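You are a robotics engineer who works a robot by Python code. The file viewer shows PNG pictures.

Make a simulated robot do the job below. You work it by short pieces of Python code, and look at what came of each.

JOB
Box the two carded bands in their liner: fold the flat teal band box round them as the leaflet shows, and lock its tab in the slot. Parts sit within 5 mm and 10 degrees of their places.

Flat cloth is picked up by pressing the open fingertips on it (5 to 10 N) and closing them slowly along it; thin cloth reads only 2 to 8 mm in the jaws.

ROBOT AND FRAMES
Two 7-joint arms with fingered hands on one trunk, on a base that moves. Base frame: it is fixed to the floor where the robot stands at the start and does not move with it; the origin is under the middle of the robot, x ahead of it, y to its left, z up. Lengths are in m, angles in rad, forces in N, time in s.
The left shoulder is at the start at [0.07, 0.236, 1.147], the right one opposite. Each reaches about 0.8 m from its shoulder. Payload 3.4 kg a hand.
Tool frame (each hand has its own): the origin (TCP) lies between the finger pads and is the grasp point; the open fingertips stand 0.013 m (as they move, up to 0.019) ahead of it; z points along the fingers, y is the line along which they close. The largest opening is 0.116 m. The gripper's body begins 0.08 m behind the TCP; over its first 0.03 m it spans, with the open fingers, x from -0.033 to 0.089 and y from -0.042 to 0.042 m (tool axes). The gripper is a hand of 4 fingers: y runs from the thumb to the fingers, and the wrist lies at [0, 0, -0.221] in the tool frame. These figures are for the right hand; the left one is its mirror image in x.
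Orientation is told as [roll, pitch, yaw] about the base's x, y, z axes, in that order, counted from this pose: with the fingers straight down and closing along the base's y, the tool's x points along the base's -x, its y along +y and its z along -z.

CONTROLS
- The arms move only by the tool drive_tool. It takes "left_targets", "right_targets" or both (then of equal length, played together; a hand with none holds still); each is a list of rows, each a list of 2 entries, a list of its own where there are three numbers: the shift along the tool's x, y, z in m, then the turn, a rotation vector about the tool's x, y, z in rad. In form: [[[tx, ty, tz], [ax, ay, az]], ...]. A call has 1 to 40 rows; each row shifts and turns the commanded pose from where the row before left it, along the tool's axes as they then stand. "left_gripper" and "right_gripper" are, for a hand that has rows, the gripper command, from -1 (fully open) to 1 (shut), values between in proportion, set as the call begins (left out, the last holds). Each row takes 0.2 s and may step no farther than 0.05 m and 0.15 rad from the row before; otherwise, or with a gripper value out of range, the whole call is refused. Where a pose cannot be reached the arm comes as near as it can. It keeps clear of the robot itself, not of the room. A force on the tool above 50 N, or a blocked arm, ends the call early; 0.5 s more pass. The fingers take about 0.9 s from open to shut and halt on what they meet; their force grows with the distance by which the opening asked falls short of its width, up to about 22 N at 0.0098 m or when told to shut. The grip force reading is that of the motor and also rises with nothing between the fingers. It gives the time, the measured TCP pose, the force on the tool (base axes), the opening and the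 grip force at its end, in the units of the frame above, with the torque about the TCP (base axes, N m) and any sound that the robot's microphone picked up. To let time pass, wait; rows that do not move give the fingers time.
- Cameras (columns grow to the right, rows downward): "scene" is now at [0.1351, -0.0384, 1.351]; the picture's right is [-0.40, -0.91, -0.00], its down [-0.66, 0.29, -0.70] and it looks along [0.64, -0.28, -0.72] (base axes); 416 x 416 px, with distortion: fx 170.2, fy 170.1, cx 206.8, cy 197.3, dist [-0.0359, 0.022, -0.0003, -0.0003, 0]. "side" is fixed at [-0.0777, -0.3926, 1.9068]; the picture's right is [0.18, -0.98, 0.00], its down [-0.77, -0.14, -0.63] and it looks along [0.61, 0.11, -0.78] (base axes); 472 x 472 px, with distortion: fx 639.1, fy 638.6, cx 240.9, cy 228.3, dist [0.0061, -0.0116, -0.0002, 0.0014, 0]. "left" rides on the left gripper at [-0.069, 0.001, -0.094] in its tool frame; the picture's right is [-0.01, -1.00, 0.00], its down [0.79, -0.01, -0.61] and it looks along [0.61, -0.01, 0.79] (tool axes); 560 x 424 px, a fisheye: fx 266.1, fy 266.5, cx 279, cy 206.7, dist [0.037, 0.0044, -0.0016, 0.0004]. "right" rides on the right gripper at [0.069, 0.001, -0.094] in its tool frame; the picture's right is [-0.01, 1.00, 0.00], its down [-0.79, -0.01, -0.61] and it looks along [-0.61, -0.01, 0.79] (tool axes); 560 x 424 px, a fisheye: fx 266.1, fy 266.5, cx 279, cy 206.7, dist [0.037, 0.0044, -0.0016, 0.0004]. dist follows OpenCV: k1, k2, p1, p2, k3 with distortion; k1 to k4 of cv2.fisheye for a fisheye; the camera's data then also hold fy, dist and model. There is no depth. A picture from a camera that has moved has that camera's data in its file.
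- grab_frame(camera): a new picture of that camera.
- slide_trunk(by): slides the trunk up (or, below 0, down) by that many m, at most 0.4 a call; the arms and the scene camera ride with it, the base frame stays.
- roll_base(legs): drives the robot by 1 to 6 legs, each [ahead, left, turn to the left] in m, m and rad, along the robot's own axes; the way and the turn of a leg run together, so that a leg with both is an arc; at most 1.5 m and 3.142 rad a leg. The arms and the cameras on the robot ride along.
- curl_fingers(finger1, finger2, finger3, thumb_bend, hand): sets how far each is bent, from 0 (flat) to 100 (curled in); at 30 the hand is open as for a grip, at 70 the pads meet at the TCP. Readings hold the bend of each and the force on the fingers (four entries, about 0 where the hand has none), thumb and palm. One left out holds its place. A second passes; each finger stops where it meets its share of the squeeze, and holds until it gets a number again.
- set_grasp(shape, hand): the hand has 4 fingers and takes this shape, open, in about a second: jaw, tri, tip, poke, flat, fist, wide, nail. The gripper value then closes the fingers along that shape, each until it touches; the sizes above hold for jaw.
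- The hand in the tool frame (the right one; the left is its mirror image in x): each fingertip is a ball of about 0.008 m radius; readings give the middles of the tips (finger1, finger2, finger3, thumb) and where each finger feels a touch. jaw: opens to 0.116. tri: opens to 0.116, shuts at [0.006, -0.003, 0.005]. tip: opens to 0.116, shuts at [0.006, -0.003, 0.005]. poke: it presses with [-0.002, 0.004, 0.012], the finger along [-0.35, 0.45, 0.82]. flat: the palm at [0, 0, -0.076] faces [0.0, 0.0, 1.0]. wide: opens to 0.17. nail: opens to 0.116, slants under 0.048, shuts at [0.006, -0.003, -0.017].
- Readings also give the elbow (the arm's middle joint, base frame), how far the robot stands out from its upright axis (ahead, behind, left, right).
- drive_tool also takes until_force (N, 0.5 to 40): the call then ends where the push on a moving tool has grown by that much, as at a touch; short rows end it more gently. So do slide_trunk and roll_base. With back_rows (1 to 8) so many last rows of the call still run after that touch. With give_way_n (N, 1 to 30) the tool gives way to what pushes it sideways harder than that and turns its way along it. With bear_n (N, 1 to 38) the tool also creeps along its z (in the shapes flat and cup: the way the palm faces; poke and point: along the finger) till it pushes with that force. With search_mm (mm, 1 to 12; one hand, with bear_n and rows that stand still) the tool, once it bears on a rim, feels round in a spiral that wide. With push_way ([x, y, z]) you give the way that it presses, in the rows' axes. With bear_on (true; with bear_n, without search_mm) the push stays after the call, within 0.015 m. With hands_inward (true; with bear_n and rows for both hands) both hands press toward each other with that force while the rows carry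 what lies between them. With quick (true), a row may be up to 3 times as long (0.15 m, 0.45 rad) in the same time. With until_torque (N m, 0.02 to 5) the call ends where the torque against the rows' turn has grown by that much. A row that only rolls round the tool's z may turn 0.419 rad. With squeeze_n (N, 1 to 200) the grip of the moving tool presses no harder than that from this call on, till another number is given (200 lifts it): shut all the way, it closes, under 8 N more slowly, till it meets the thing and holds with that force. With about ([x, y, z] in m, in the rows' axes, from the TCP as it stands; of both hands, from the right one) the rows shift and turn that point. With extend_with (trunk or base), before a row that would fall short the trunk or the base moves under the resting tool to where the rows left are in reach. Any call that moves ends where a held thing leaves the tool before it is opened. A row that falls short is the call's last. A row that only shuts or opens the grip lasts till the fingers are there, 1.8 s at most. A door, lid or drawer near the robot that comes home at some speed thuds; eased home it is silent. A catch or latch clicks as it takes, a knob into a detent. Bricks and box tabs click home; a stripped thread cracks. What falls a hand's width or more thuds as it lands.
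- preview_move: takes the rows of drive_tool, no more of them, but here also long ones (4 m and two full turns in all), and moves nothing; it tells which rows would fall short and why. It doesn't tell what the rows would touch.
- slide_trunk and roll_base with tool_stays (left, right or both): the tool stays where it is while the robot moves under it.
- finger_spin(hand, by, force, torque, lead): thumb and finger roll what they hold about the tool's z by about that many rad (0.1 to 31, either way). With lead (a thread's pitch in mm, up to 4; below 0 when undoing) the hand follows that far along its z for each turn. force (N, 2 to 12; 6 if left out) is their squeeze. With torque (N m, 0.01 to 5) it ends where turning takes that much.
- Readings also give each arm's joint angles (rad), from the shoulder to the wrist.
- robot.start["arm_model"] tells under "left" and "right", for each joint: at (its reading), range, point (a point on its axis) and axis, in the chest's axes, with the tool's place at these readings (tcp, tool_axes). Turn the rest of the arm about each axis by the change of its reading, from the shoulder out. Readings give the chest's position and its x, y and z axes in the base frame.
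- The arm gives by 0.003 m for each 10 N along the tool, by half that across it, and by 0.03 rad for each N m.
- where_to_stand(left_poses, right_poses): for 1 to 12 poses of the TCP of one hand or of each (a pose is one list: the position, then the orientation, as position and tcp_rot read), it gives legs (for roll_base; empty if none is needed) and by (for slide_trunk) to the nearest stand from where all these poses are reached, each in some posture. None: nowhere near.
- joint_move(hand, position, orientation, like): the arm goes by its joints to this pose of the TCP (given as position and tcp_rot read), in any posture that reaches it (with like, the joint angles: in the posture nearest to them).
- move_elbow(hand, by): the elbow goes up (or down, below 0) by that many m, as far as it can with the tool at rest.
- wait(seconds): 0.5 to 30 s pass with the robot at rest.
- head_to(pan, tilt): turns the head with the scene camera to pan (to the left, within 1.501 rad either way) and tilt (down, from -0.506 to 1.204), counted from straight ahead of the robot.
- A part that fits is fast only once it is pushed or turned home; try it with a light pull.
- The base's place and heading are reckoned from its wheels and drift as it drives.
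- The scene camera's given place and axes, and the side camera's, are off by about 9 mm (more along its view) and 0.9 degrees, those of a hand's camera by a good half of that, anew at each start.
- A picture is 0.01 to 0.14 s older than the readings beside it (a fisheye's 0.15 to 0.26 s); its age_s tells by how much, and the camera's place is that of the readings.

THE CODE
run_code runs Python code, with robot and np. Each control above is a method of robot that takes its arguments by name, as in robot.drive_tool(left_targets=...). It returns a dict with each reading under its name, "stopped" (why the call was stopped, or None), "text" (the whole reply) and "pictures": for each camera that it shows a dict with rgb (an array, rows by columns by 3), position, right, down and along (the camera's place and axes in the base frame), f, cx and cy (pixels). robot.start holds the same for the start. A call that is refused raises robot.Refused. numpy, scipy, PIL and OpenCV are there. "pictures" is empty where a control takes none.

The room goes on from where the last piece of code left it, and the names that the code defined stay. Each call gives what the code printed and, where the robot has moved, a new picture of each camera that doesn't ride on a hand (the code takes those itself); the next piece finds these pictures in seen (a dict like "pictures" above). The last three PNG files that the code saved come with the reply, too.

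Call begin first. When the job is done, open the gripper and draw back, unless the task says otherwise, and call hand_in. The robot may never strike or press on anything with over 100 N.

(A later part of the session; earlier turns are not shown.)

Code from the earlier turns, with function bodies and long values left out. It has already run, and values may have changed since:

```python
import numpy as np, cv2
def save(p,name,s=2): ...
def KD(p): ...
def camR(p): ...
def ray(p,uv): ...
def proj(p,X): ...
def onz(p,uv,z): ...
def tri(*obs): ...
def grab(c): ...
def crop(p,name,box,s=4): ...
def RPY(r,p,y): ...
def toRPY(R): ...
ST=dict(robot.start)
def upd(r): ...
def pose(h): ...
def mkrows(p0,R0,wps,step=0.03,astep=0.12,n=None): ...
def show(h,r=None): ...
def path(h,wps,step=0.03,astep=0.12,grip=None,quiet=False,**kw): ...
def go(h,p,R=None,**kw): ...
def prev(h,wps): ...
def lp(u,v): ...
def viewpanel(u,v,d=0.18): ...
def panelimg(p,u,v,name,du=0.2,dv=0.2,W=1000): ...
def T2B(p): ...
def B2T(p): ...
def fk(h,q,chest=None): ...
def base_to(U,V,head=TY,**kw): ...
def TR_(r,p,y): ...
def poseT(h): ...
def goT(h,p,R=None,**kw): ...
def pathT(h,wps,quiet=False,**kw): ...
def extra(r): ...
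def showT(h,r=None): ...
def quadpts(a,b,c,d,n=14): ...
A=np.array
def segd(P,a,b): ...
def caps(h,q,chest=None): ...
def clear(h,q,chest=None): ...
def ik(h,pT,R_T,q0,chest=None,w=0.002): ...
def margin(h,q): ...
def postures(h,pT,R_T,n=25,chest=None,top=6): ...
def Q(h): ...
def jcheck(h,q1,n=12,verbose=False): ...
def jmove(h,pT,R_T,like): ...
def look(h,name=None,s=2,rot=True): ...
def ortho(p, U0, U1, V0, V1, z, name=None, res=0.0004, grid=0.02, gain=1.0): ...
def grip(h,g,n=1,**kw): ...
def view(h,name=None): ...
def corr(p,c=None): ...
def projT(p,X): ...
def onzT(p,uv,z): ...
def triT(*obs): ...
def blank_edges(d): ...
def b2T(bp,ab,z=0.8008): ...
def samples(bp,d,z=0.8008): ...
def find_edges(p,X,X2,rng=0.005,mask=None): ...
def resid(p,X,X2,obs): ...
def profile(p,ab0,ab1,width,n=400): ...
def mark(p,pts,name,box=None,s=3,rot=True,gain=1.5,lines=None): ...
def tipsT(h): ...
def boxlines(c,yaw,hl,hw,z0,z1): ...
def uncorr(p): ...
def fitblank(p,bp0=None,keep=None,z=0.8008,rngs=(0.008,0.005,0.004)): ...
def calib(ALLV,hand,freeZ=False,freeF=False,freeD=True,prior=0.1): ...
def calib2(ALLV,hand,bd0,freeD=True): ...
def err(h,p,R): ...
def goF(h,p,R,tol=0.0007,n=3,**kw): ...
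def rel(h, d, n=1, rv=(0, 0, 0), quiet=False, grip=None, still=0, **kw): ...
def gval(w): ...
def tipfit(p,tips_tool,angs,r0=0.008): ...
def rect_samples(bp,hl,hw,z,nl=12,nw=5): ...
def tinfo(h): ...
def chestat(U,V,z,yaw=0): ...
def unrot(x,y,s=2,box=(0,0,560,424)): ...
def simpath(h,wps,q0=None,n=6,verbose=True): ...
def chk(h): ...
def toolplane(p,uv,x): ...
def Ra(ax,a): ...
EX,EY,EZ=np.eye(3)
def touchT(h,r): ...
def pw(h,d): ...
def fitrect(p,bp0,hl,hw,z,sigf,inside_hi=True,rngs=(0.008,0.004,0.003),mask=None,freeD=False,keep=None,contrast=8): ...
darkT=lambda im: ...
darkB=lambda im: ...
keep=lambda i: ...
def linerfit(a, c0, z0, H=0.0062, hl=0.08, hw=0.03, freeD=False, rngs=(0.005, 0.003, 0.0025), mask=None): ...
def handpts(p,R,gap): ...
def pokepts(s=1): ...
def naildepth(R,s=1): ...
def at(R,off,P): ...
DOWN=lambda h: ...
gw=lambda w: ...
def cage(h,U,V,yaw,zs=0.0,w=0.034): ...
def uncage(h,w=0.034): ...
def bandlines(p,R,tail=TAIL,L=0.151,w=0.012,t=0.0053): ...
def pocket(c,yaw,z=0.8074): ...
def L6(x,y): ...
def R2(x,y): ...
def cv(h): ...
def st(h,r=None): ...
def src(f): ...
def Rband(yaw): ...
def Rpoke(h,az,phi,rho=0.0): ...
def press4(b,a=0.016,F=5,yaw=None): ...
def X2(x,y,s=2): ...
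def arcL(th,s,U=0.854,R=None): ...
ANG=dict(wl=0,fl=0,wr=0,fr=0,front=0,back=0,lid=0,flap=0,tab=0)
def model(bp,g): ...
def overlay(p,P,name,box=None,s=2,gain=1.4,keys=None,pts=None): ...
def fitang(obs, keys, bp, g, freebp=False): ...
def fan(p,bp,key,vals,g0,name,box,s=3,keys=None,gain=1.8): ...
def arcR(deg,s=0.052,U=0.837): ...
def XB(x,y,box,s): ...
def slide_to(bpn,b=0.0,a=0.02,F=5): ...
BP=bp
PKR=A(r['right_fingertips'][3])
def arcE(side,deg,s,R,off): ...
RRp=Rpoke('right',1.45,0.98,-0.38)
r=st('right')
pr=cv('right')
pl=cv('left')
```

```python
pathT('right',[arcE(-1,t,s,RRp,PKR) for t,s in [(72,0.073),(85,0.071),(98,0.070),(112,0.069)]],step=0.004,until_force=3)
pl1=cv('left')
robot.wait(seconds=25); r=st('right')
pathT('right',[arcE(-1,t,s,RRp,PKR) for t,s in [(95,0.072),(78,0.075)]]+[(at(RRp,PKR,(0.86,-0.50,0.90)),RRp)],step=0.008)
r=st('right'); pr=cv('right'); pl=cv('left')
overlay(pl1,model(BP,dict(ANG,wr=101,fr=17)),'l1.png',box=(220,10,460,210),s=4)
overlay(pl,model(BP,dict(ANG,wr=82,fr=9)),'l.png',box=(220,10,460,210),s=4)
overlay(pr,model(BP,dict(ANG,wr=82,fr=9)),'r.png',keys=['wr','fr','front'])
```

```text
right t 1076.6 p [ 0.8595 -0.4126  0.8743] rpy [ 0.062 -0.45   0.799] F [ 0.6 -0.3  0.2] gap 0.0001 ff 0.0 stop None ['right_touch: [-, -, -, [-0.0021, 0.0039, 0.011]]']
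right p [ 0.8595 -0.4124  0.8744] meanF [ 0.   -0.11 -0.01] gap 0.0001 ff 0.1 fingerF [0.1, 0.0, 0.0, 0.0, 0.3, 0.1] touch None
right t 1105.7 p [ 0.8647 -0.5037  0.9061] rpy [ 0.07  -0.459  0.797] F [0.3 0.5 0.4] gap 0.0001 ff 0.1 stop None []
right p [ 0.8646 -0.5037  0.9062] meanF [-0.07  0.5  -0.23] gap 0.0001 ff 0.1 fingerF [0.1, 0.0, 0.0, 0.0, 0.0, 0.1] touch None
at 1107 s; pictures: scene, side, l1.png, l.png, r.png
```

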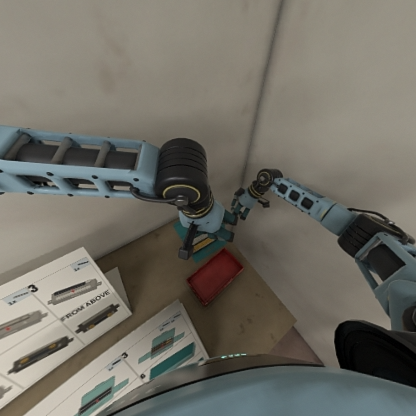

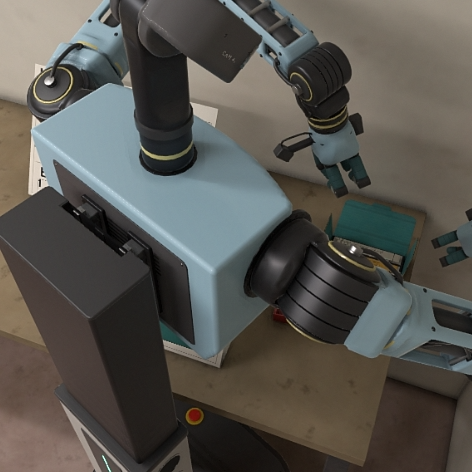

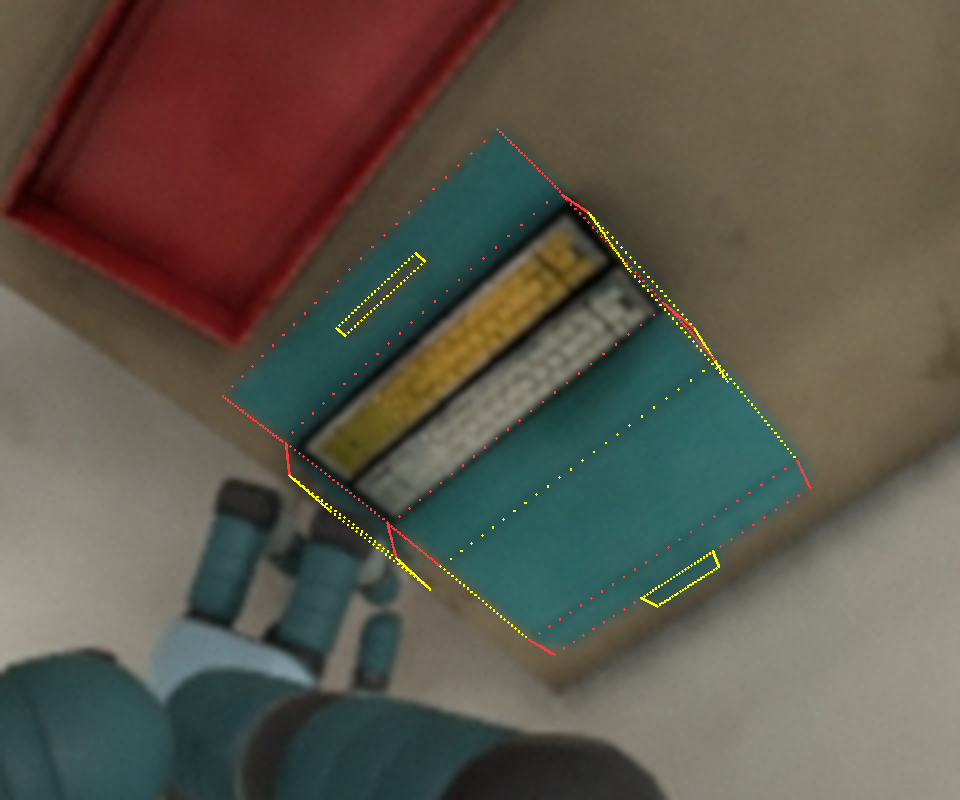

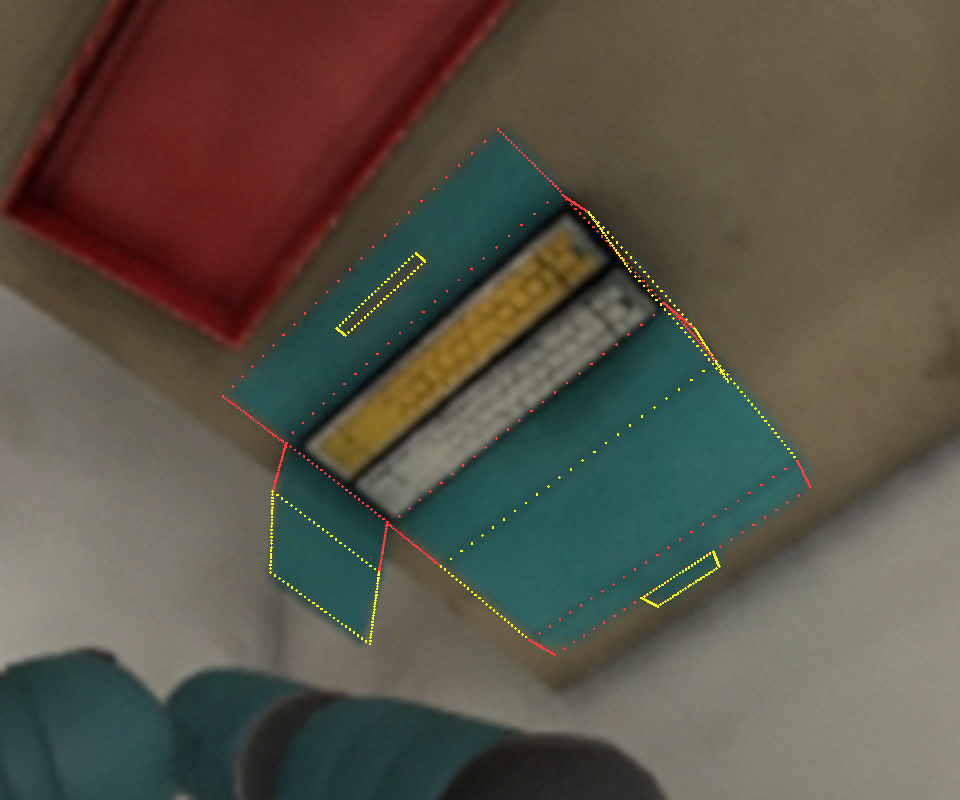

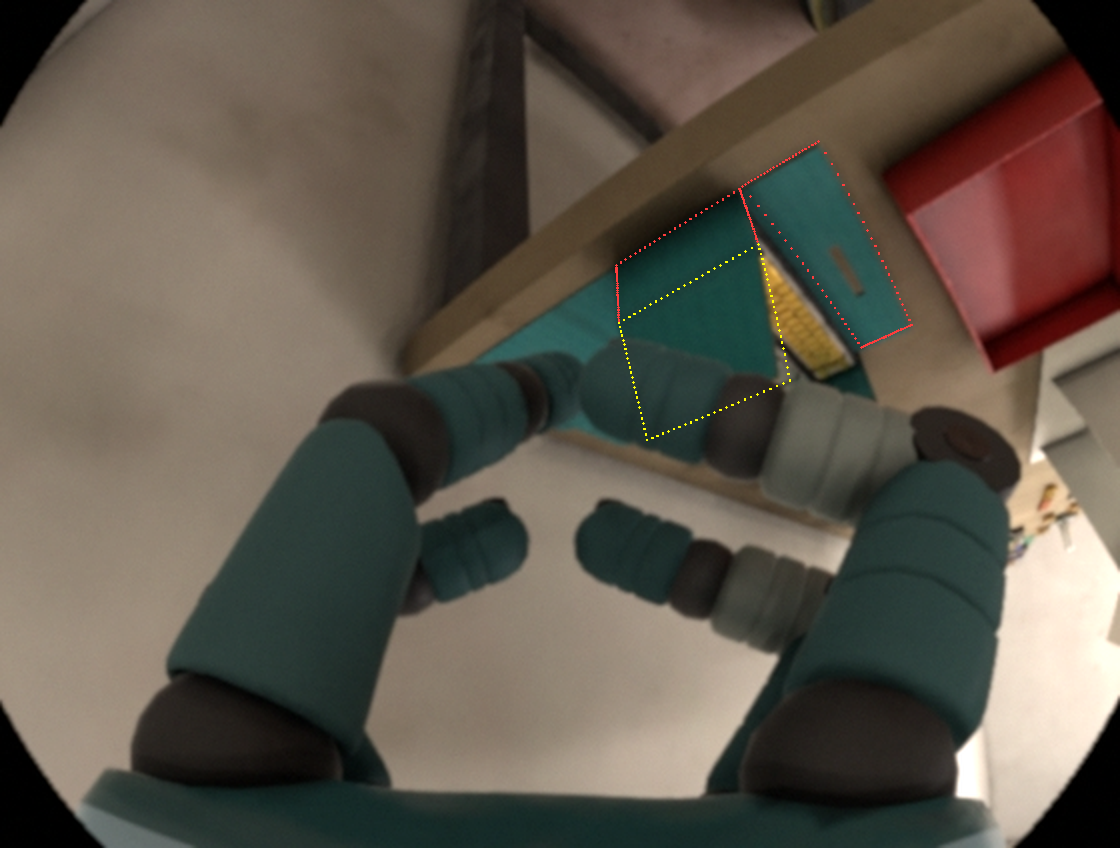

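```python
ANG.update(wr=82,fr=9,wl=77,fl=8)
goT('right',A([0.865,-0.48,0.96]),RPY(0,0,1.3),step=0.02,astep=0.12)
r=upd(robot.set_grasp(shape='jaw',hand='right'))
P=b2T(BP,A([[0.018,0.022]]))[0]
goT('right',A([P[0],P[1],0.94]),RPY(0,0,np.pi/2+BP[2]),grip=-1); chk('right')
goT('right',A([P[0],P[1],0.85]),RPY(0,0,np.pi/2+BP[2]),step=0.015); chk('right')
press4(0.022,a=0.018)
slide_to(A([0.858,-0.402,0.033]),b=0.022,a=0.018)
rel('right',(0,0,0.11),8)
goT('right',A([0.86,-0.44,0.95]),RPY(0,0,np.pi/2))
r=st('right'); pr=cv('right')
bp,n,e=fitblank(pr,A([0.858,-0.402,0.033])); print(bp,n,e)
overlay(pr,model(bp,ANG),'r.png')
ortho(pr,0.72,1.06,-0.54,-0.26,0.8008,'o.png',res=0.00035,gain=1.5)
```

```text
right t 1108.9 p [ 0.8642 -0.4789  0.9595] rpy [0.008 0.004 1.3  ] F [ 0.4 -0.6 -0.2] gap 0.0001 ff 0.0 stop None []
right t 1112.1 p [ 0.8724 -0.3274  0.941 ] rpy [0.002 0.001 1.603] F [ 0.6 -0.1 -1. ] gap 0.116 ff 0.1 stop None []
   q [ 1.09  0.32 -1.33  1.37 -2.03  1.55  0.61] (np.float64(0.089), 'wrist-wall')
right t 1114.1 p [ 0.8738 -0.3254  0.8474] rpy [-0.007 -0.003  1.604] F [ 0.1  0.4 -0.1] gap 0.116 ff 0.0 stop None []
   q [ 0.98  0.23 -1.41  1.14 -2.11  1.34  0.54] (np.float64(0.091), 'wrist-wall')
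right t 1116.6 p [ 0.8736 -0.3264  0.821 ] rpy [-0.001 -0.004  1.603] F [-0.5 -0.3  0.7] gap 0.116 ff 0.0 stop None []
right t 1120.5 p [ 0.8742 -0.3251  0.813 ] rpy [-0.001 -0.002  1.603] F [-0.6 -0.8  4.5] gap 0.1145 ff 0.1 stop None ['left_mean force: [0.18, -0.04, -0.12]', 'right_mean force: [-0.56, -0.17, 4.03]', 'right_touch: [[0.019, 0.0654, 0.0116], [-0.0198, 0.0666, 0.011], [-0.0185, -0.0654, 0.0116], [0.02, -0.0666, 0.0111]]']
right t 1123.3 p [ 0.8752 -0.3788  0.8137] rpy [0.002 0.    1.602] F [-0.5  2.5  5.6] gap 0.1159 ff 0.2 stop None ['right_touch: [[0.0194, 0.0641, 0.0125], [-0.0187, 0.0661, 0.012], [-0.0192, -0.0658, 0.011], [0.018, -0.0663, 0.0112]]']
right t 1125.4 p [ 0.8765 -0.3821  0.9201] rpy [0.002 0.002 1.602] F [ 0.7  0.3 -0.9] gap 0.1159 ff 0.1 stop None []
right t 1126.6 p [ 0.8585 -0.4383  0.9495] rpy [-0.002 -0.002  1.574] F [ 0.8  1.  -0.4] gap 0.1159 ff 0.3 stop None []
right p [ 0.8584 -0.4389  0.9498] meanF [-0.04  0.01  0.12] gap 0.1159 ff 0.0 fingerF [0.0, 0.0, 0.1, 0.1, 0.0, 0.0] touch None
[ 0.8592 -0.3979  0.0663] 50 0.00045
at 1128 s; pictures: scene, side, r.png, o.png
```

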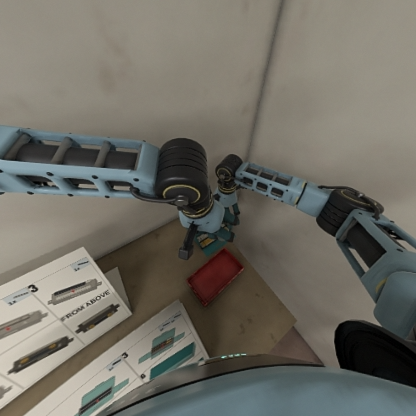

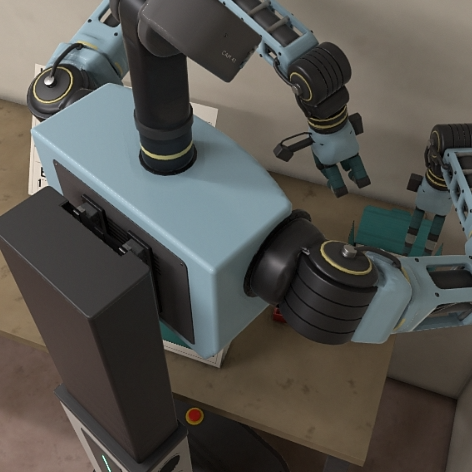

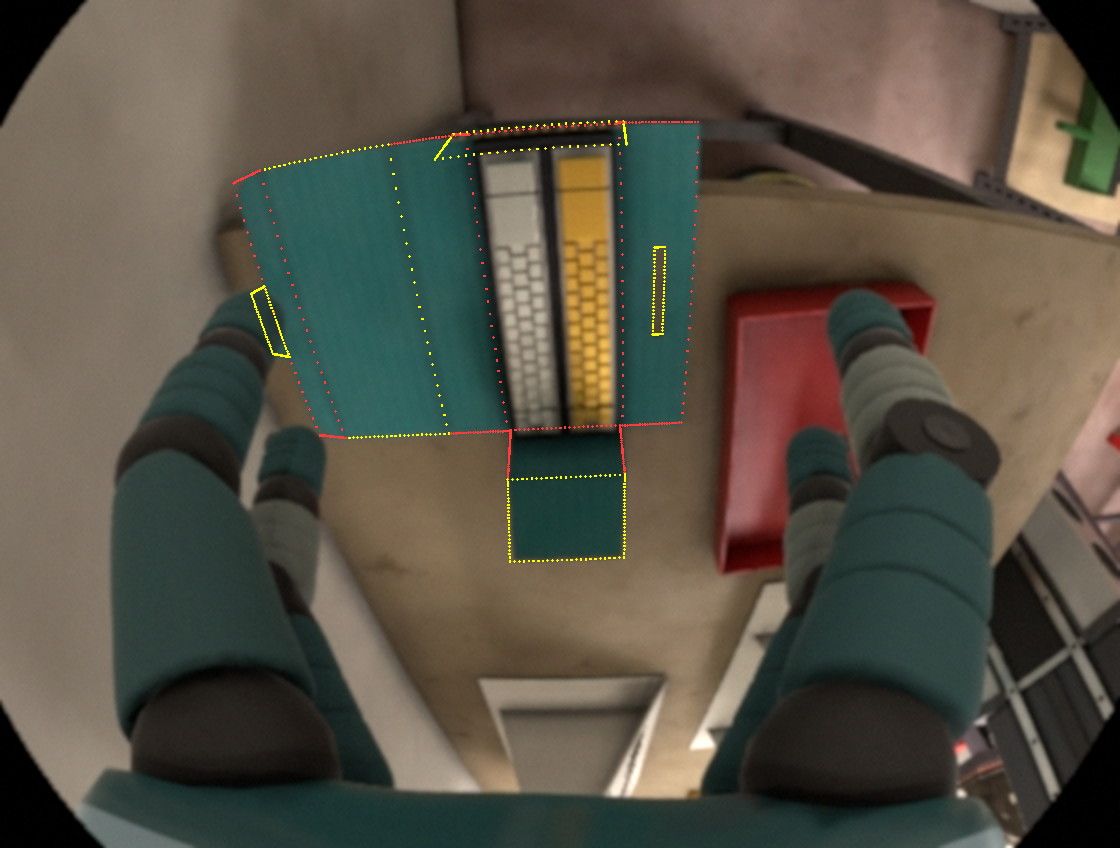

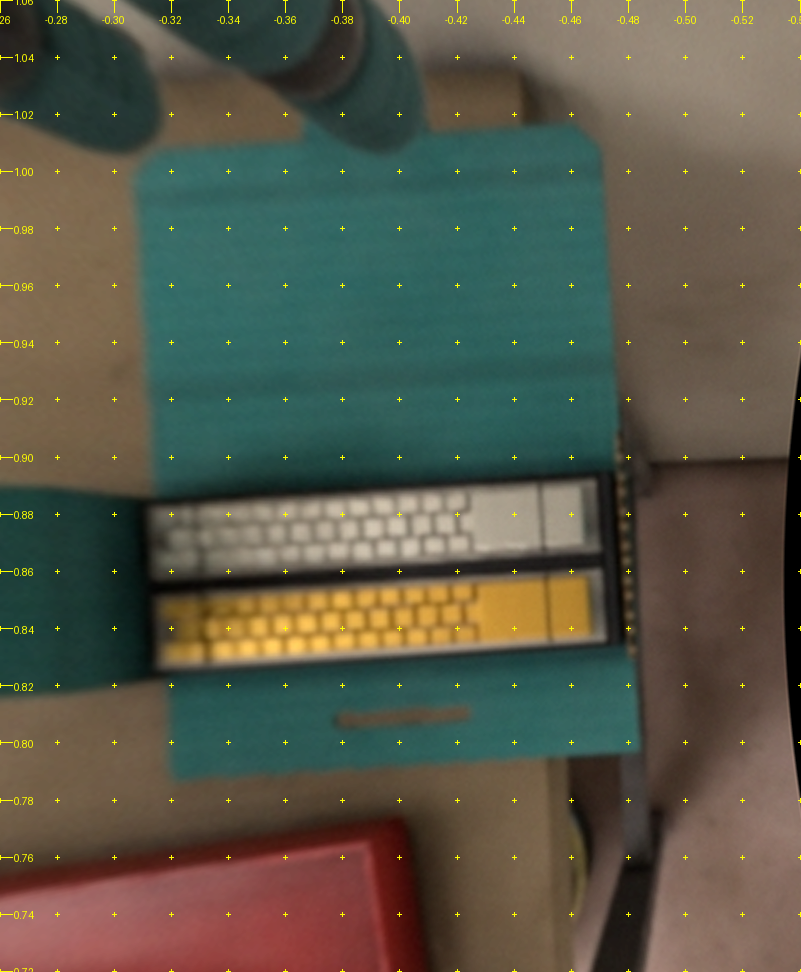

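```python
BP=bp
def bP(a,b,z): 
    P=b2T(BP,A([[a,b]]))[0]; return A([P[0],P[1],z])
goT('right',A([0.78,-0.52,0.95]),RPY(0,0,np.pi/2))
for i in range(2): r=upd(robot.curl_fingers(finger1=68,finger2=68,finger3=22,thumb_bend=22,hand='right'))
print(r['right_bend'],r['right_fingertips']); OF2=A(r['right_fingertips'][1])
RLh=Rpoke('left',-1.25,0.92,0.1); PKL=A(ST['left_fingertips'][3]); print(PKL,np.round(RLh[:,2],2))
wl=[(at(RLh,PKL,bP(0.0,0.04,1.02)),RLh),(at(RLh,PKL,bP(0.001,0.012,0.92)),RLh),(at(RLh,PKL,bP(0.001,0.012,0.819)),RLh)]
q=simpath('left',wl)
RF=Ra(EZ,BP[2])@Ra(EY,-0.45)@RPY(0,0,np.pi/2)
wp=[(at(RF,OF2,bP(-0.083,-0.066,0.90)),RF),(at(RF,OF2,bP(-0.083,-0.066,0.785)),RF),(at(RF,OF2,bP(-0.03,-0.066,0.83)),RF)]
q=simpath('right',wp)
```

```text
right t 1129.0 p [ 0.7777 -0.5214  0.95  ] rpy [-0.002 -0.002  1.574] F [-0.3  0.4  0.2] gap 0.1159 ff 0.1 stop None []
[68.0, 68.0, 22.0, 14.0] [[0.0188, 0.0116, 0.0047], [-0.0188, 0.0114, 0.0051], [-0.0189, -0.0727, 0.0016], [0.0192, -0.0732, 0.002]]
[-0.0017  0.0001  0.0051] [ 0.15 -0.28 -0.95]
[ 0.8574 -0.3571  1.0252] 0.0 [ 1.67  0.08 -1.89  1.44 -1.64  1.02  2.92] 0.08 (np.float64(0.128), 'wrist-wall') worst (np.float64(0.125), 'cam-leaflet')
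[ 0.8602 -0.385   0.9252] 0.0 [ 1.45 -0.1  -1.99  1.12 -1.71  0.88  2.85] 0.15 (np.float64(0.125), 'wrist-wall') worst (np.float64(0.125), 'cam-leaflet')
[ 0.8602 -0.385   0.8242] 0.0 [ 1.17 -0.25 -2.05  0.73 -1.73  0.74  2.68] 0.16 (np.float64(0.082), 'cam-table') worst (np.float64(0.082), 'cam-table')
[ 0.7901 -0.4875  0.9096] 0.0 [ 0.78  1.13 -1.28  1.94 -2.27  0.89  0.53] 0.57 (np.float64(0.085), 'upper-rwall') worst (np.float64(0.085), 'upper-rwall')
[ 0.7901 -0.4875  0.7946] 0.0 [ 0.64  0.92 -1.36  1.6  -2.42  0.65  0.52] 0.44 (np.float64(0.049), 'neck-table') worst (np.float64(0.049), 'neck-table')
[ 0.8429 -0.4839  0.8396] 0.0 [ 0.77  0.85 -1.33  1.56 -2.29  0.78  0.44] 0.57 (np.float64(0.094), 'neck-table') worst (np.float64(0.049), 'neck-table')
at 1131 s; pictures: scene, side
```

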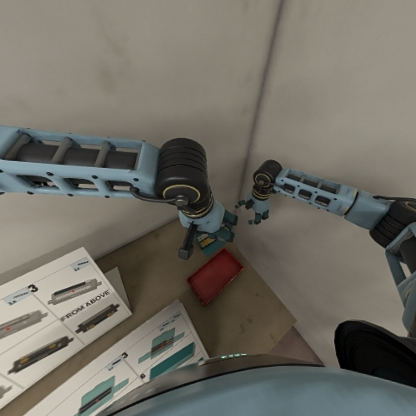

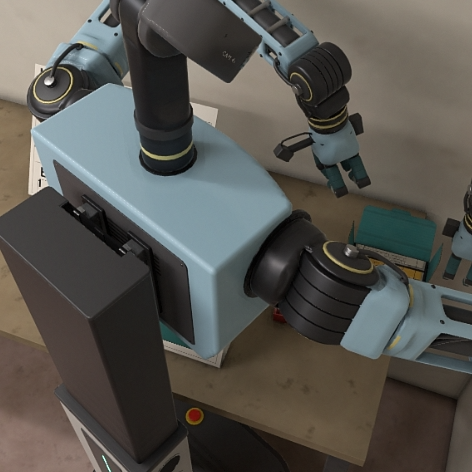

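```python
RLh=Rpoke('left',-1.40,0.92,0.12)
pathT('left',[(at(RLh,PKL,bP(0.0,0.03,1.02)),RLh),(at(RLh,PKL,bP(0.001,0.012,0.92)),RLh)],step=0.02,astep=0.1); chk('left')
goF('left',at(RLh,PKL,bP(0.001,0.012,0.83)),RLh,step=0.008,until_force=3); chk('left')
rel('left',(0,0,-0.016),10,until_force=2.5)
r=upd(robot.drive_tool(left_targets=[[[0,0,0],[0,0,0]]]*5,bear_n=7,bear_on=True,push_way=DOWN('left'))); showT('left',r)
print(np.round(tipsT('left'),4))
goT('right',at(RF,OF2,bP(-0.083,-0.066,0.93)),RF,step=0.015,astep=0.1)
goF('right',at(RF,OF2,bP(-0.083,-0.066,0.868)),RF,step=0.01)
r=st('right'); pr=cv('right'); pl=cv('left')
overlay(pr,model(BP,ANG),'r.png',keys=['wr','fr','front']); overlay(pl,model(BP,ANG),'l.png',keys=['wr','fr','front','wl'])
```

```text
left t 1135.1 p [ 0.8618 -0.3882  0.9276] rpy [0.189 0.263 2.588] F [ 0.  -0.6 -0.6] gap 0.0001 ff 0.0 stop None []
   q [ 1.44 -0.07 -1.95  1.13 -1.7   0.89  2.64] (np.float64(0.118), 'wrist-wall')
left t 1141.3 p [ 0.8611 -0.3832  0.8359] rpy [0.188 0.266 2.588] F [-0.2 -1.  -0.3] gap 0.0001 ff 0.1 stop None []
   q [ 1.21 -0.18 -2.01  0.84 -1.74  0.75  2.53] (np.float64(0.093), 'cam-table')
left t 1143.7 p [ 0.8599 -0.3834  0.8251] rpy [0.188 0.266 2.588] F [-0.7 -0.3  1.4] gap 0.0001 ff 0.1 stop stopped in row 9 (left hand): the force on the tool changed by as much as was asked; the commanded pose now lies on the row's line, as far along as the tool got ['left_touch: [-, -, -, [0.0029, -0.0005, 0.0118]]', "stopped in row 9 (left hand): the force on the tool changed by as much as was asked; the commanded pose now lies on the row's line, as far along as the tool got"]
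left t 1144.8 p [ 0.8588 -0.3836  0.824 ] rpy [0.189 0.27  2.587] F [-1.  -0.6  6.3] gap 0.0001 ff 0.1 stop None ['left_mean force: [-1.52, 0.14, 4.86]', 'left_still pressing with: 7', 'left_touch: [-, -, -, [0.0025, 0.0009, 0.013]]', 'right_mean force: [0.09, -0.08, 0.33]']
[[ 0.8335 -0.3774  0.8408]
 [ 0.8644 -0.3979  0.8512]
 [ 0.8784 -0.3778  0.8466]
 [ 0.8568 -0.3857  0.8187]]
right t 1146.4 p [ 0.7904 -0.4868  0.9409] rpy [-0.447  0.005  1.634] F [0.6 0.3 0.4] gap 0.0695 ff 0.1 stop None ['left_still pressing with: 7', 'left_touch: [-, -, -, [0.0022, 0.0002, 0.0129]]']
right t 1151.4 p [ 0.7899 -0.4882  0.8795] rpy [-0.455  0.002  1.636] F [ 0.  -0.7 -0.2] gap 0.0695 ff 0.1 stop None ['left_still pressing with: 7', 'left_touch: [-, -, -, [0.0013, -0.0028, 0.0142]]']
right p [ 0.79   -0.4885  0.8797] meanF [ 0.02  0.04 -0.22] gap 0.0695 ff 0.1 fingerF [0.0, 0.0, 0.0, 0.1, 0.1, 0.0] touch None
at 1153 s; pictures: scene, side, r.png, l.png
```

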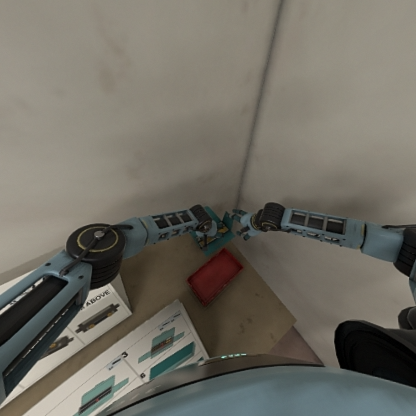

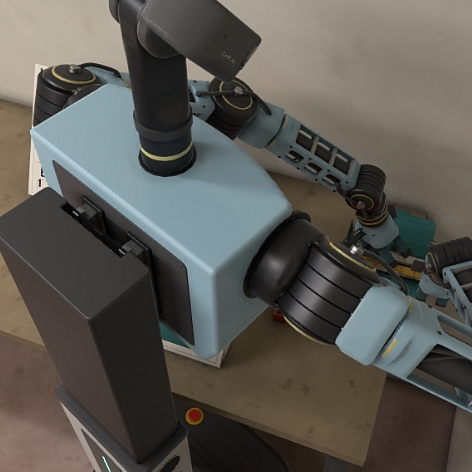

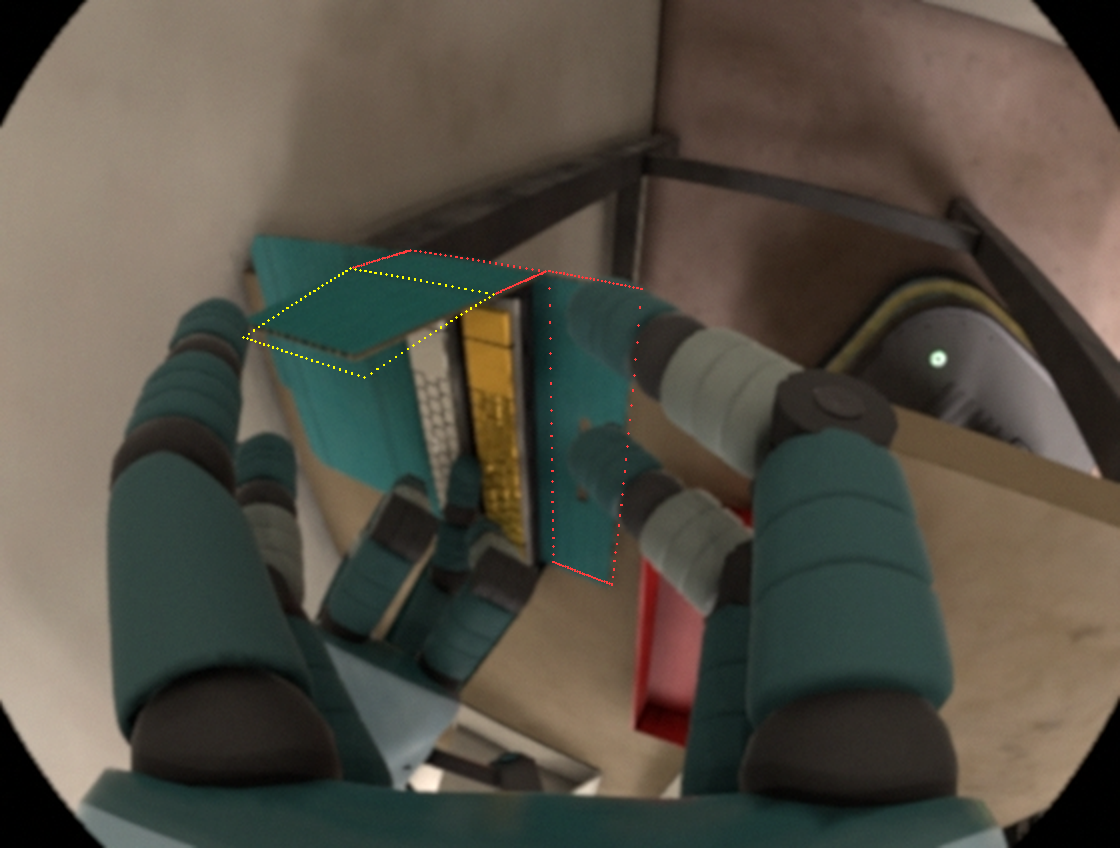

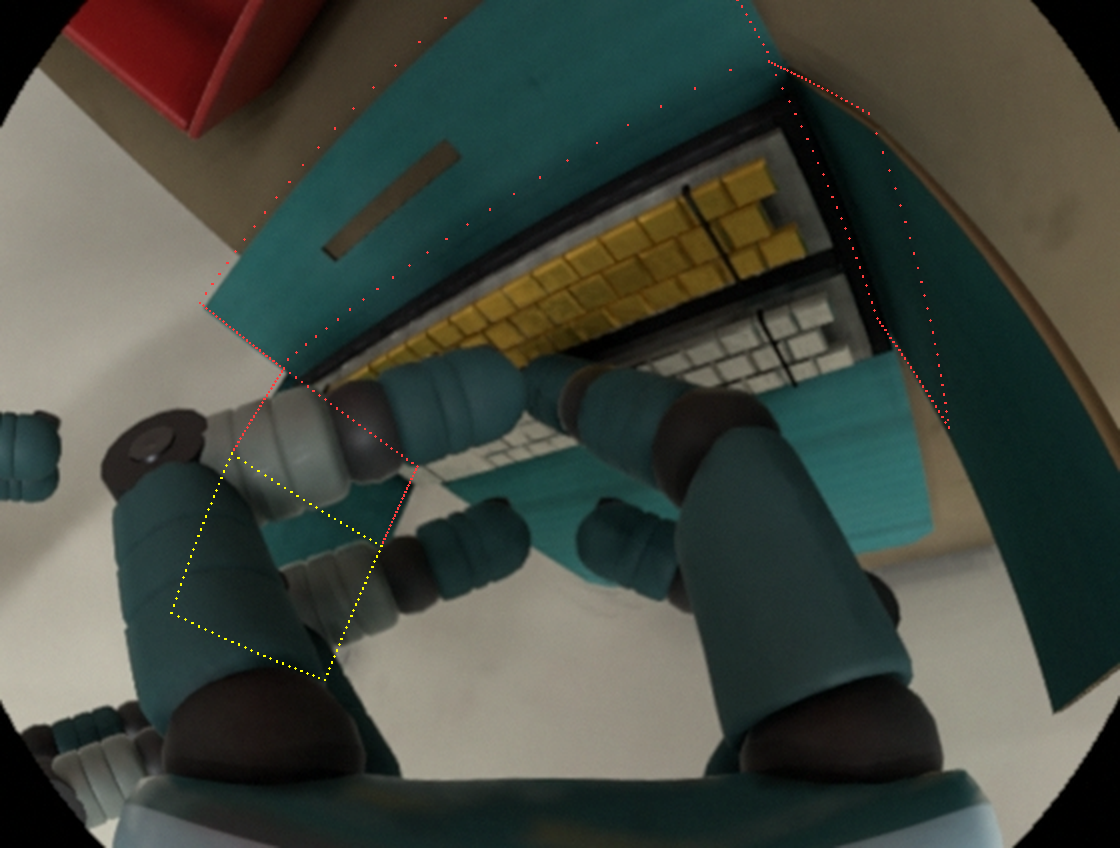

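```python
goT('right',at(RF,OF2,bP(-0.083,-0.068,0.82)),RF,step=0.006,until_force=2.5)
goF('right',at(RF,OF2,bP(-0.083,-0.068,0.7865)),RF,step=0.005,until_force=2.5)
goT('right',at(RF,OF2,bP(-0.063,-0.068,0.7865)),RF,step=0.004,until_force=2.5)
r=st('right'); print(np.round(tipsT('right'),4), bP(-0.067,-0.068,0.8))
pr=cv('right'); pl=cv('left')
overlay(pr,model(BP,ANG),'r.png',keys=['front']); overlay(pl,model(BP,ANG),'l.png',keys=['front'],pts=tipsT('right'))
```

```text
right t 1155.6 p [ 0.7919 -0.4898  0.8297] rpy [-0.447 -0.004  1.635] F [-0.2  0.5 -0.4] gap 0.0695 ff 0.0 stop None ['left_still pressing with: 7', 'left_touch: [-, -, -, [-0.0014, 0.0003, 0.0138]]']
right t 1159.8 p [ 0.7887 -0.4893  0.7958] rpy [-0.457 -0.004  1.636] F [ 0.2 -0.5  0.4] gap 0.0695 ff 0.0 stop None ['left_still pressing with: 7', 'left_touch: [-, -, -, [-0.0012, -0.0007, 0.014]]']
right t 1161.7 p [ 0.81   -0.487   0.7952] rpy [-0.449  0.001  1.637] F [ 0.6 -0.4 -0.2] gap 0.0695 ff 0.0 stop None ['left_still pressing with: 7', 'left_touch: [-, -, -, [-0.0009, -0.0005, 0.0137]]']
right p [ 0.8102 -0.4867  0.7953] meanF [-0.26 -0.1   0.06] gap 0.0695 ff 0.0 fingerF [0.0, 0.0, 0.0, 0.0, 0.0, 0.1] touch None
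[[ 0.8031 -0.506   0.786 ]
 [ 0.8009 -0.4685  0.7857]
 [ 0.875  -0.4634  0.8254]
 [ 0.8782 -0.5014  0.8253]] [ 0.7969 -0.4702  0.8   ]
at 1163 s; pictures: scene, side, r.png, l.png
```

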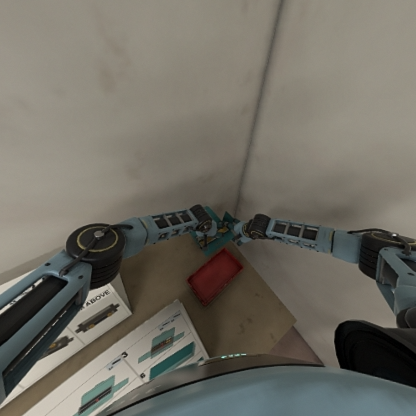

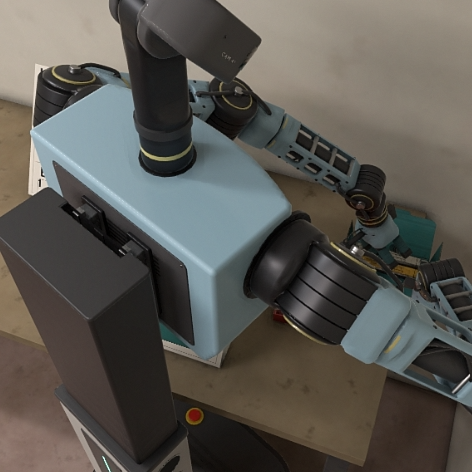

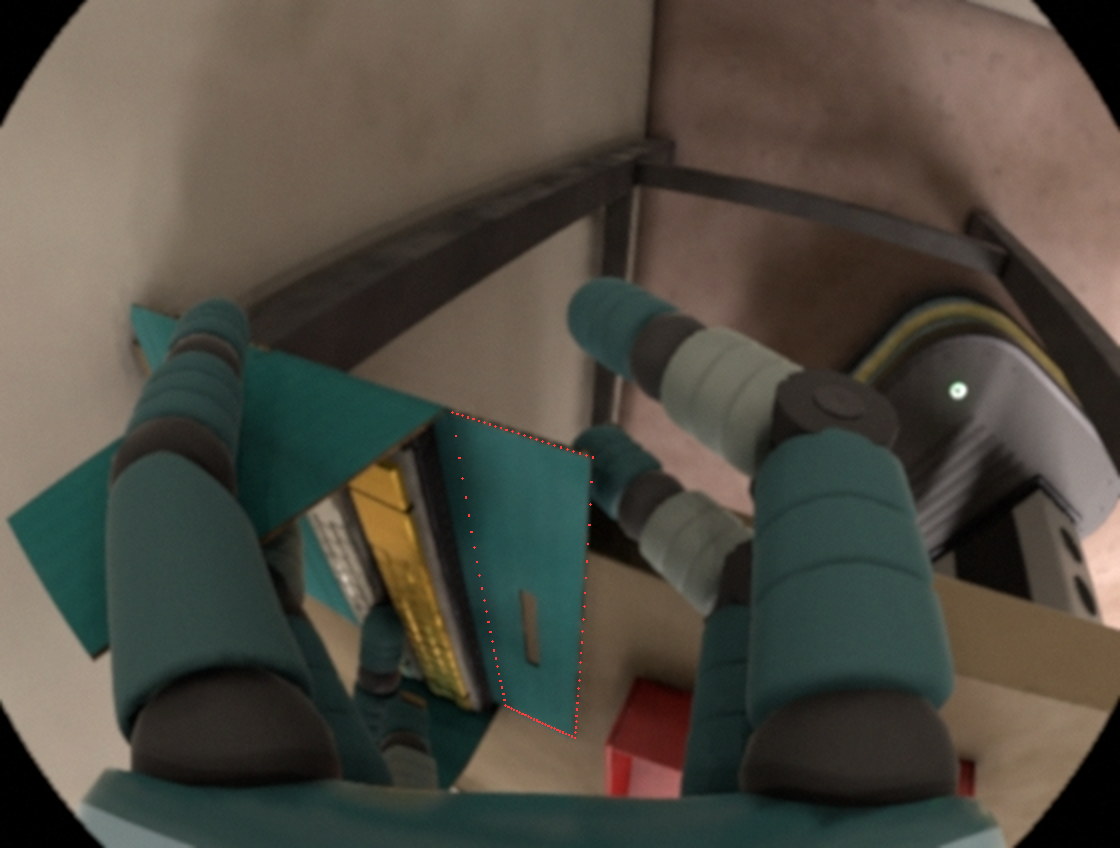

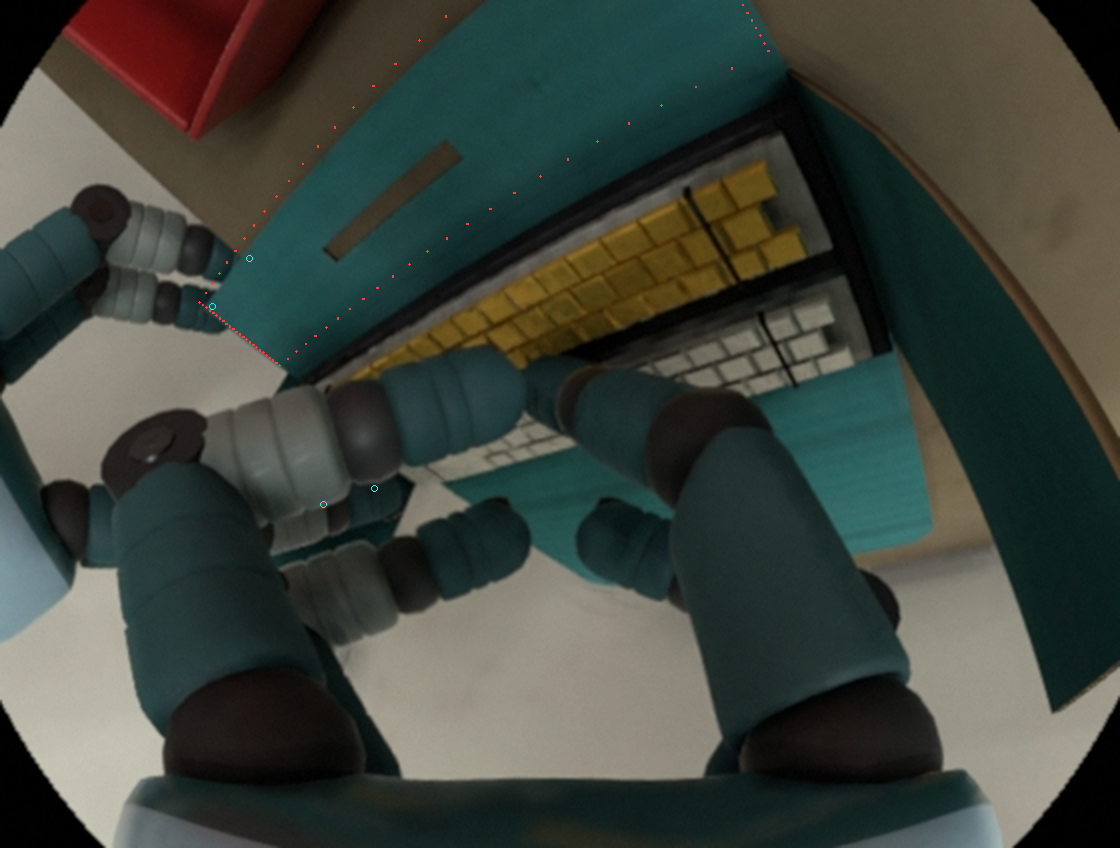

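```python
def arcF(deg,s=0.028,b=-0.067,R=None,off=None):
    R=RF if R is None else R; off=OF2 if off is None else off
    th=np.radians(deg); d=0.0086+0.003*max(1-deg/30,0)
    a=-0.0326-s*np.cos(th)-d*np.sin(th); z=0.801+s*np.sin(th)-d*np.cos(th)
    return (at(R,off,bP(a,b,z)),R)
pathT('right',[arcF(t) for t in (0,12,24,36,48,60)],step=0.003,until_force=6)
r=st('right'); print(np.round(tipsT('right'),4), r['right_bend'])
pr=cv('right'); pl=cv('left')
overlay(pr,model(BP,dict(ANG,front=60)),'r.png',keys=['front','slot']); overlay(pl,model(BP,dict(ANG,front=60)),'l.png',keys=['front','slot'])
```

```text
right t 1167.2 p [ 0.8203 -0.4847  0.8307] rpy [-0.449  0.003  1.637] F [ 0.4 -0.  -1.5] gap 0.0695 ff 0.6 stop None ['left_still pressing with: 7', 'left_touch: [-, -, -, [-0.0007, -0.0012, 0.0141]]', 'right_touch: [-, [-0.0189, 0.0028, 0.0039], -, -]']
right p [ 0.82   -0.4845  0.8309] meanF [-0.45 -0.32 -1.19] gap 0.0695 ff 0.5 fingerF [0.0, 1.1, 0.1, 0.0, 0.0, 0.0] touch [None, [-0.0196, 0.0069, 0.0031], None, None]
[[ 0.8129 -0.5039  0.8217]
 [ 0.8078 -0.4666  0.8213]
 [ 0.8847 -0.4611  0.861 ]
 [ 0.8879 -0.499   0.8611]] [68.0, 66.0, 22.0, 14.0]
at 1169 s; pictures: scene, side, r.png, l.png
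```

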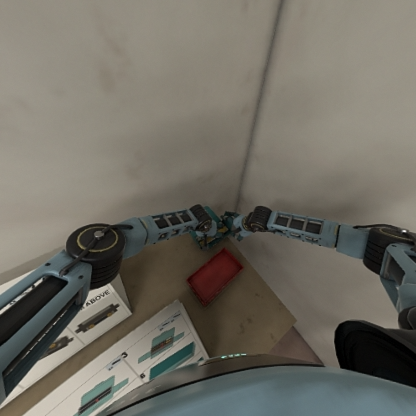

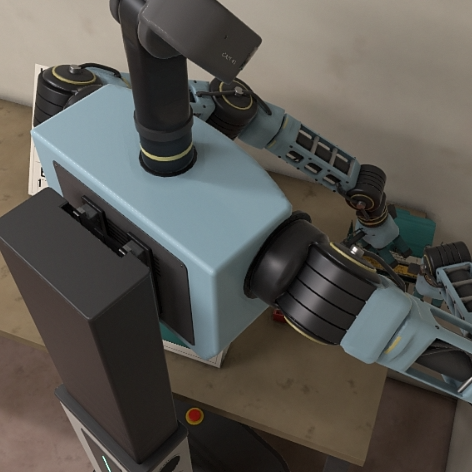

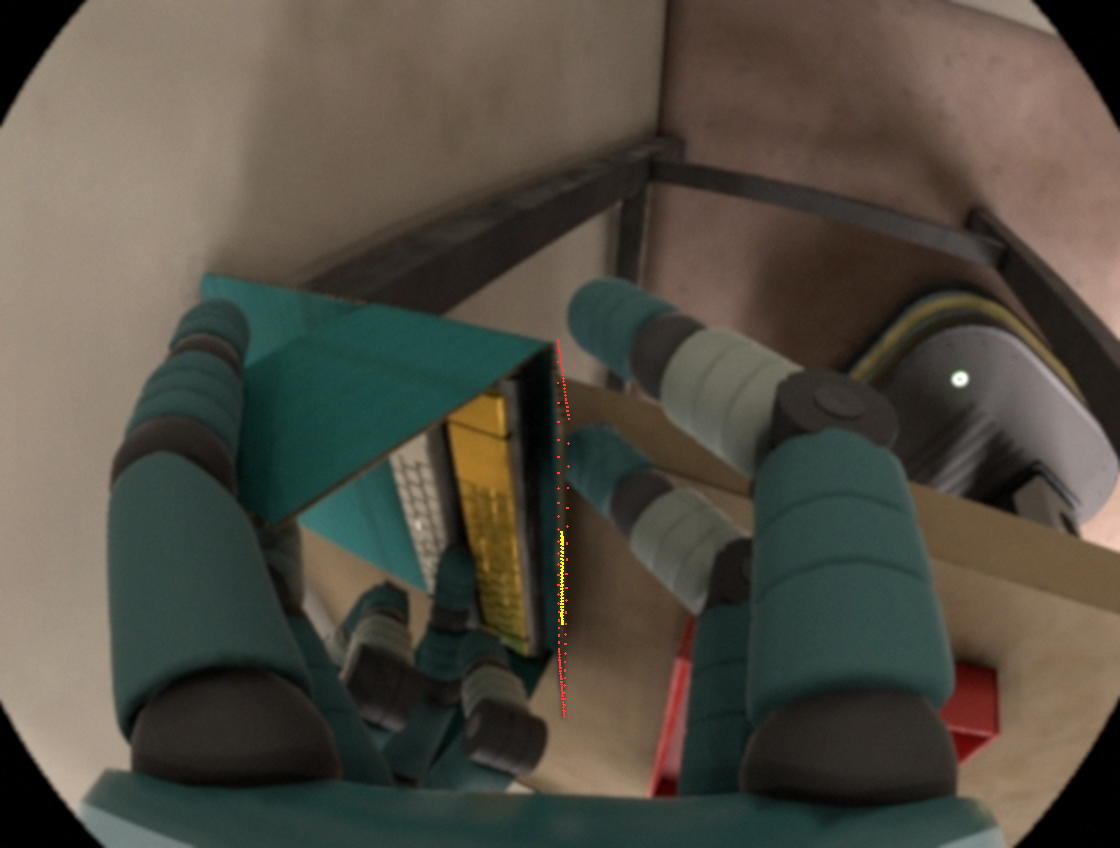

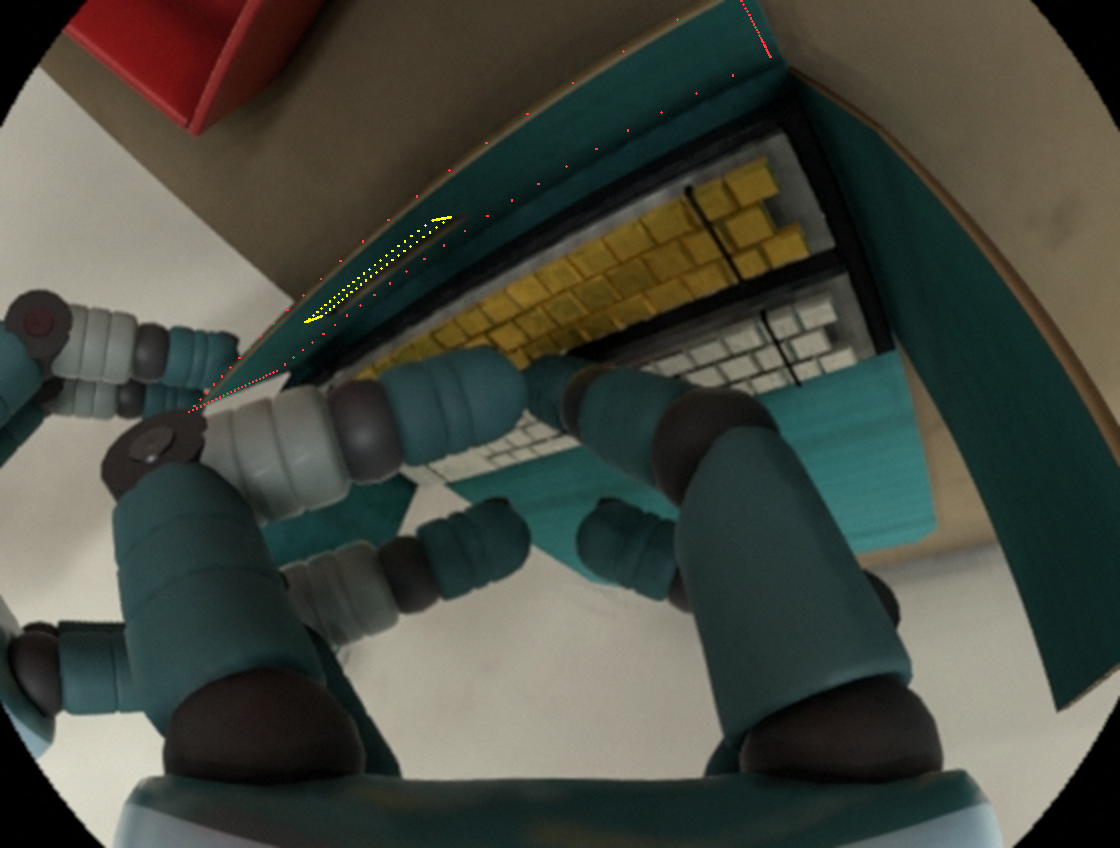

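```python
robot.wait(seconds=8)
pathT('right',[arcF(t) for t in (48,36)],step=0.004)
rel('left',(0,0,0.012),3)
RLh=Rpoke('left',-1.45,0.92,0.0)
goF('left',at(RLh,PKL,bP(0.019,0.014,0.828)),RLh,step=0.005,astep=0.05); chk('left')
rel('left',(0,0,-0.014),9,until_force=2.5)
r=upd(robot.drive_tool(left_targets=[[[0,0,0],[0,0,0]]]*5,bear_n=7,bear_on=True,push_way=DOWN('left'))); showT('left',r)
print(np.round(tipsT('left'),4))
pathT('right',[arcF(t) for t in (50,62,75,88,98)],step=0.003,until_force=5)
r=st('right'); print(np.round(tipsT('right'),4), r['right_bend'])
pr=cv('right'); pl=cv('left')
overlay(pr,model(BP,dict(ANG,front=92)),'r.png',keys=['front','slot']); overlay(pl,model(BP,dict(ANG,front=92)),'l.png',keys=['front','slot'])
```

```text
right t 1178.4 p [ 0.811  -0.4869  0.8201] rpy [-0.448  0.002  1.636] F [-0.3  0.   0. ] gap 0.0695 ff 0.1 stop None ['left_still pressing with: 7', 'left_touch: [-, -, -, [-0.0023, -0.0007, 0.0139]]']
left t 1179.4 p [ 0.8605 -0.3827  0.836 ] rpy [0.184 0.267 2.587] F [-0.7 -0.4  0.7] gap 0.0001 ff 0.0 stop None []
left t 1183.2 p [ 0.8777 -0.3816  0.8338] rpy [0.249 0.187 2.62 ] F [ 0.6 -0.3 -0.3] gap 0.0001 ff 0.1 stop None []
   q [ 1.14 -0.21 -1.88  0.62 -1.58  0.8   2.24] (np.float64(0.082), 'wrist-wall')
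left t 1184.6 p [ 0.8782 -0.3826  0.829 ] rpy [0.249 0.187 2.62 ] F [ 0.4 -0.7  0.5] gap 0.0001 ff 0.1 stop stopped in row 5 (left hand): the force on the tool changed by as much as was asked; the commanded pose now lies on the row's line, as far along as the tool got ['left_touch: [-, -, -, [-0.0027, -0.0019, 0.0163]]', "stopped in row 5 (left hand): the force on the tool changed by as much as was asked; the commanded pose now lies on the row's line, as far along as the tool got"]
left t 1186.4 p [ 0.8778 -0.3815  0.8288] rpy [0.25  0.19  2.618] F [-0.3  1.5  9.8] gap 0.0001 ff 0.0 stop None ['left_mean force: [0.9, 0.61, 6.15]', 'left_still pressing with: 7', 'left_touch: [-, -, -, [-0.0024, -0.0004, 0.0161]]', 'right_mean force: [-0.03, 0.09, 0.15]']
[[ 0.8542 -0.3755  0.848 ]
 [ 0.8864 -0.3954  0.8554]
 [ 0.8994 -0.3751  0.8493]
 [ 0.876  -0.384   0.823 ]]
right t 1189.8 p [ 0.8357 -0.4874  0.8399] rpy [-0.448  0.002  1.636] F [-1.   0.3  0. ] gap 0.0695 ff 1.1 stop None ['left_still pressing with: 7', 'left_touch: [-, -, -, [-0.0017, -0.0004, 0.0166]]', 'right_touch: [-, [-0.019, 0.0038, 0.0073], -, -]']
right p [ 0.8355 -0.4874  0.8401] meanF [-1.21 -0.16  0.6 ] gap 0.0695 ff 0.4 fingerF [0.0, 0.8, 0.1, 0.1, 0.1, 0.1] touch [None, [-0.0195, 0.0074, 0.0081], None, None]
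[[ 0.8283 -0.5067  0.8309]
 [ 0.8247 -0.4688  0.8302]
 [ 0.9003 -0.4642  0.8702]
 [ 0.9033 -0.5022  0.8702]] [68.0, 66.0, 22.0, 14.0]
at 1192 s; pictures: scene, side, r.png, l.png
```

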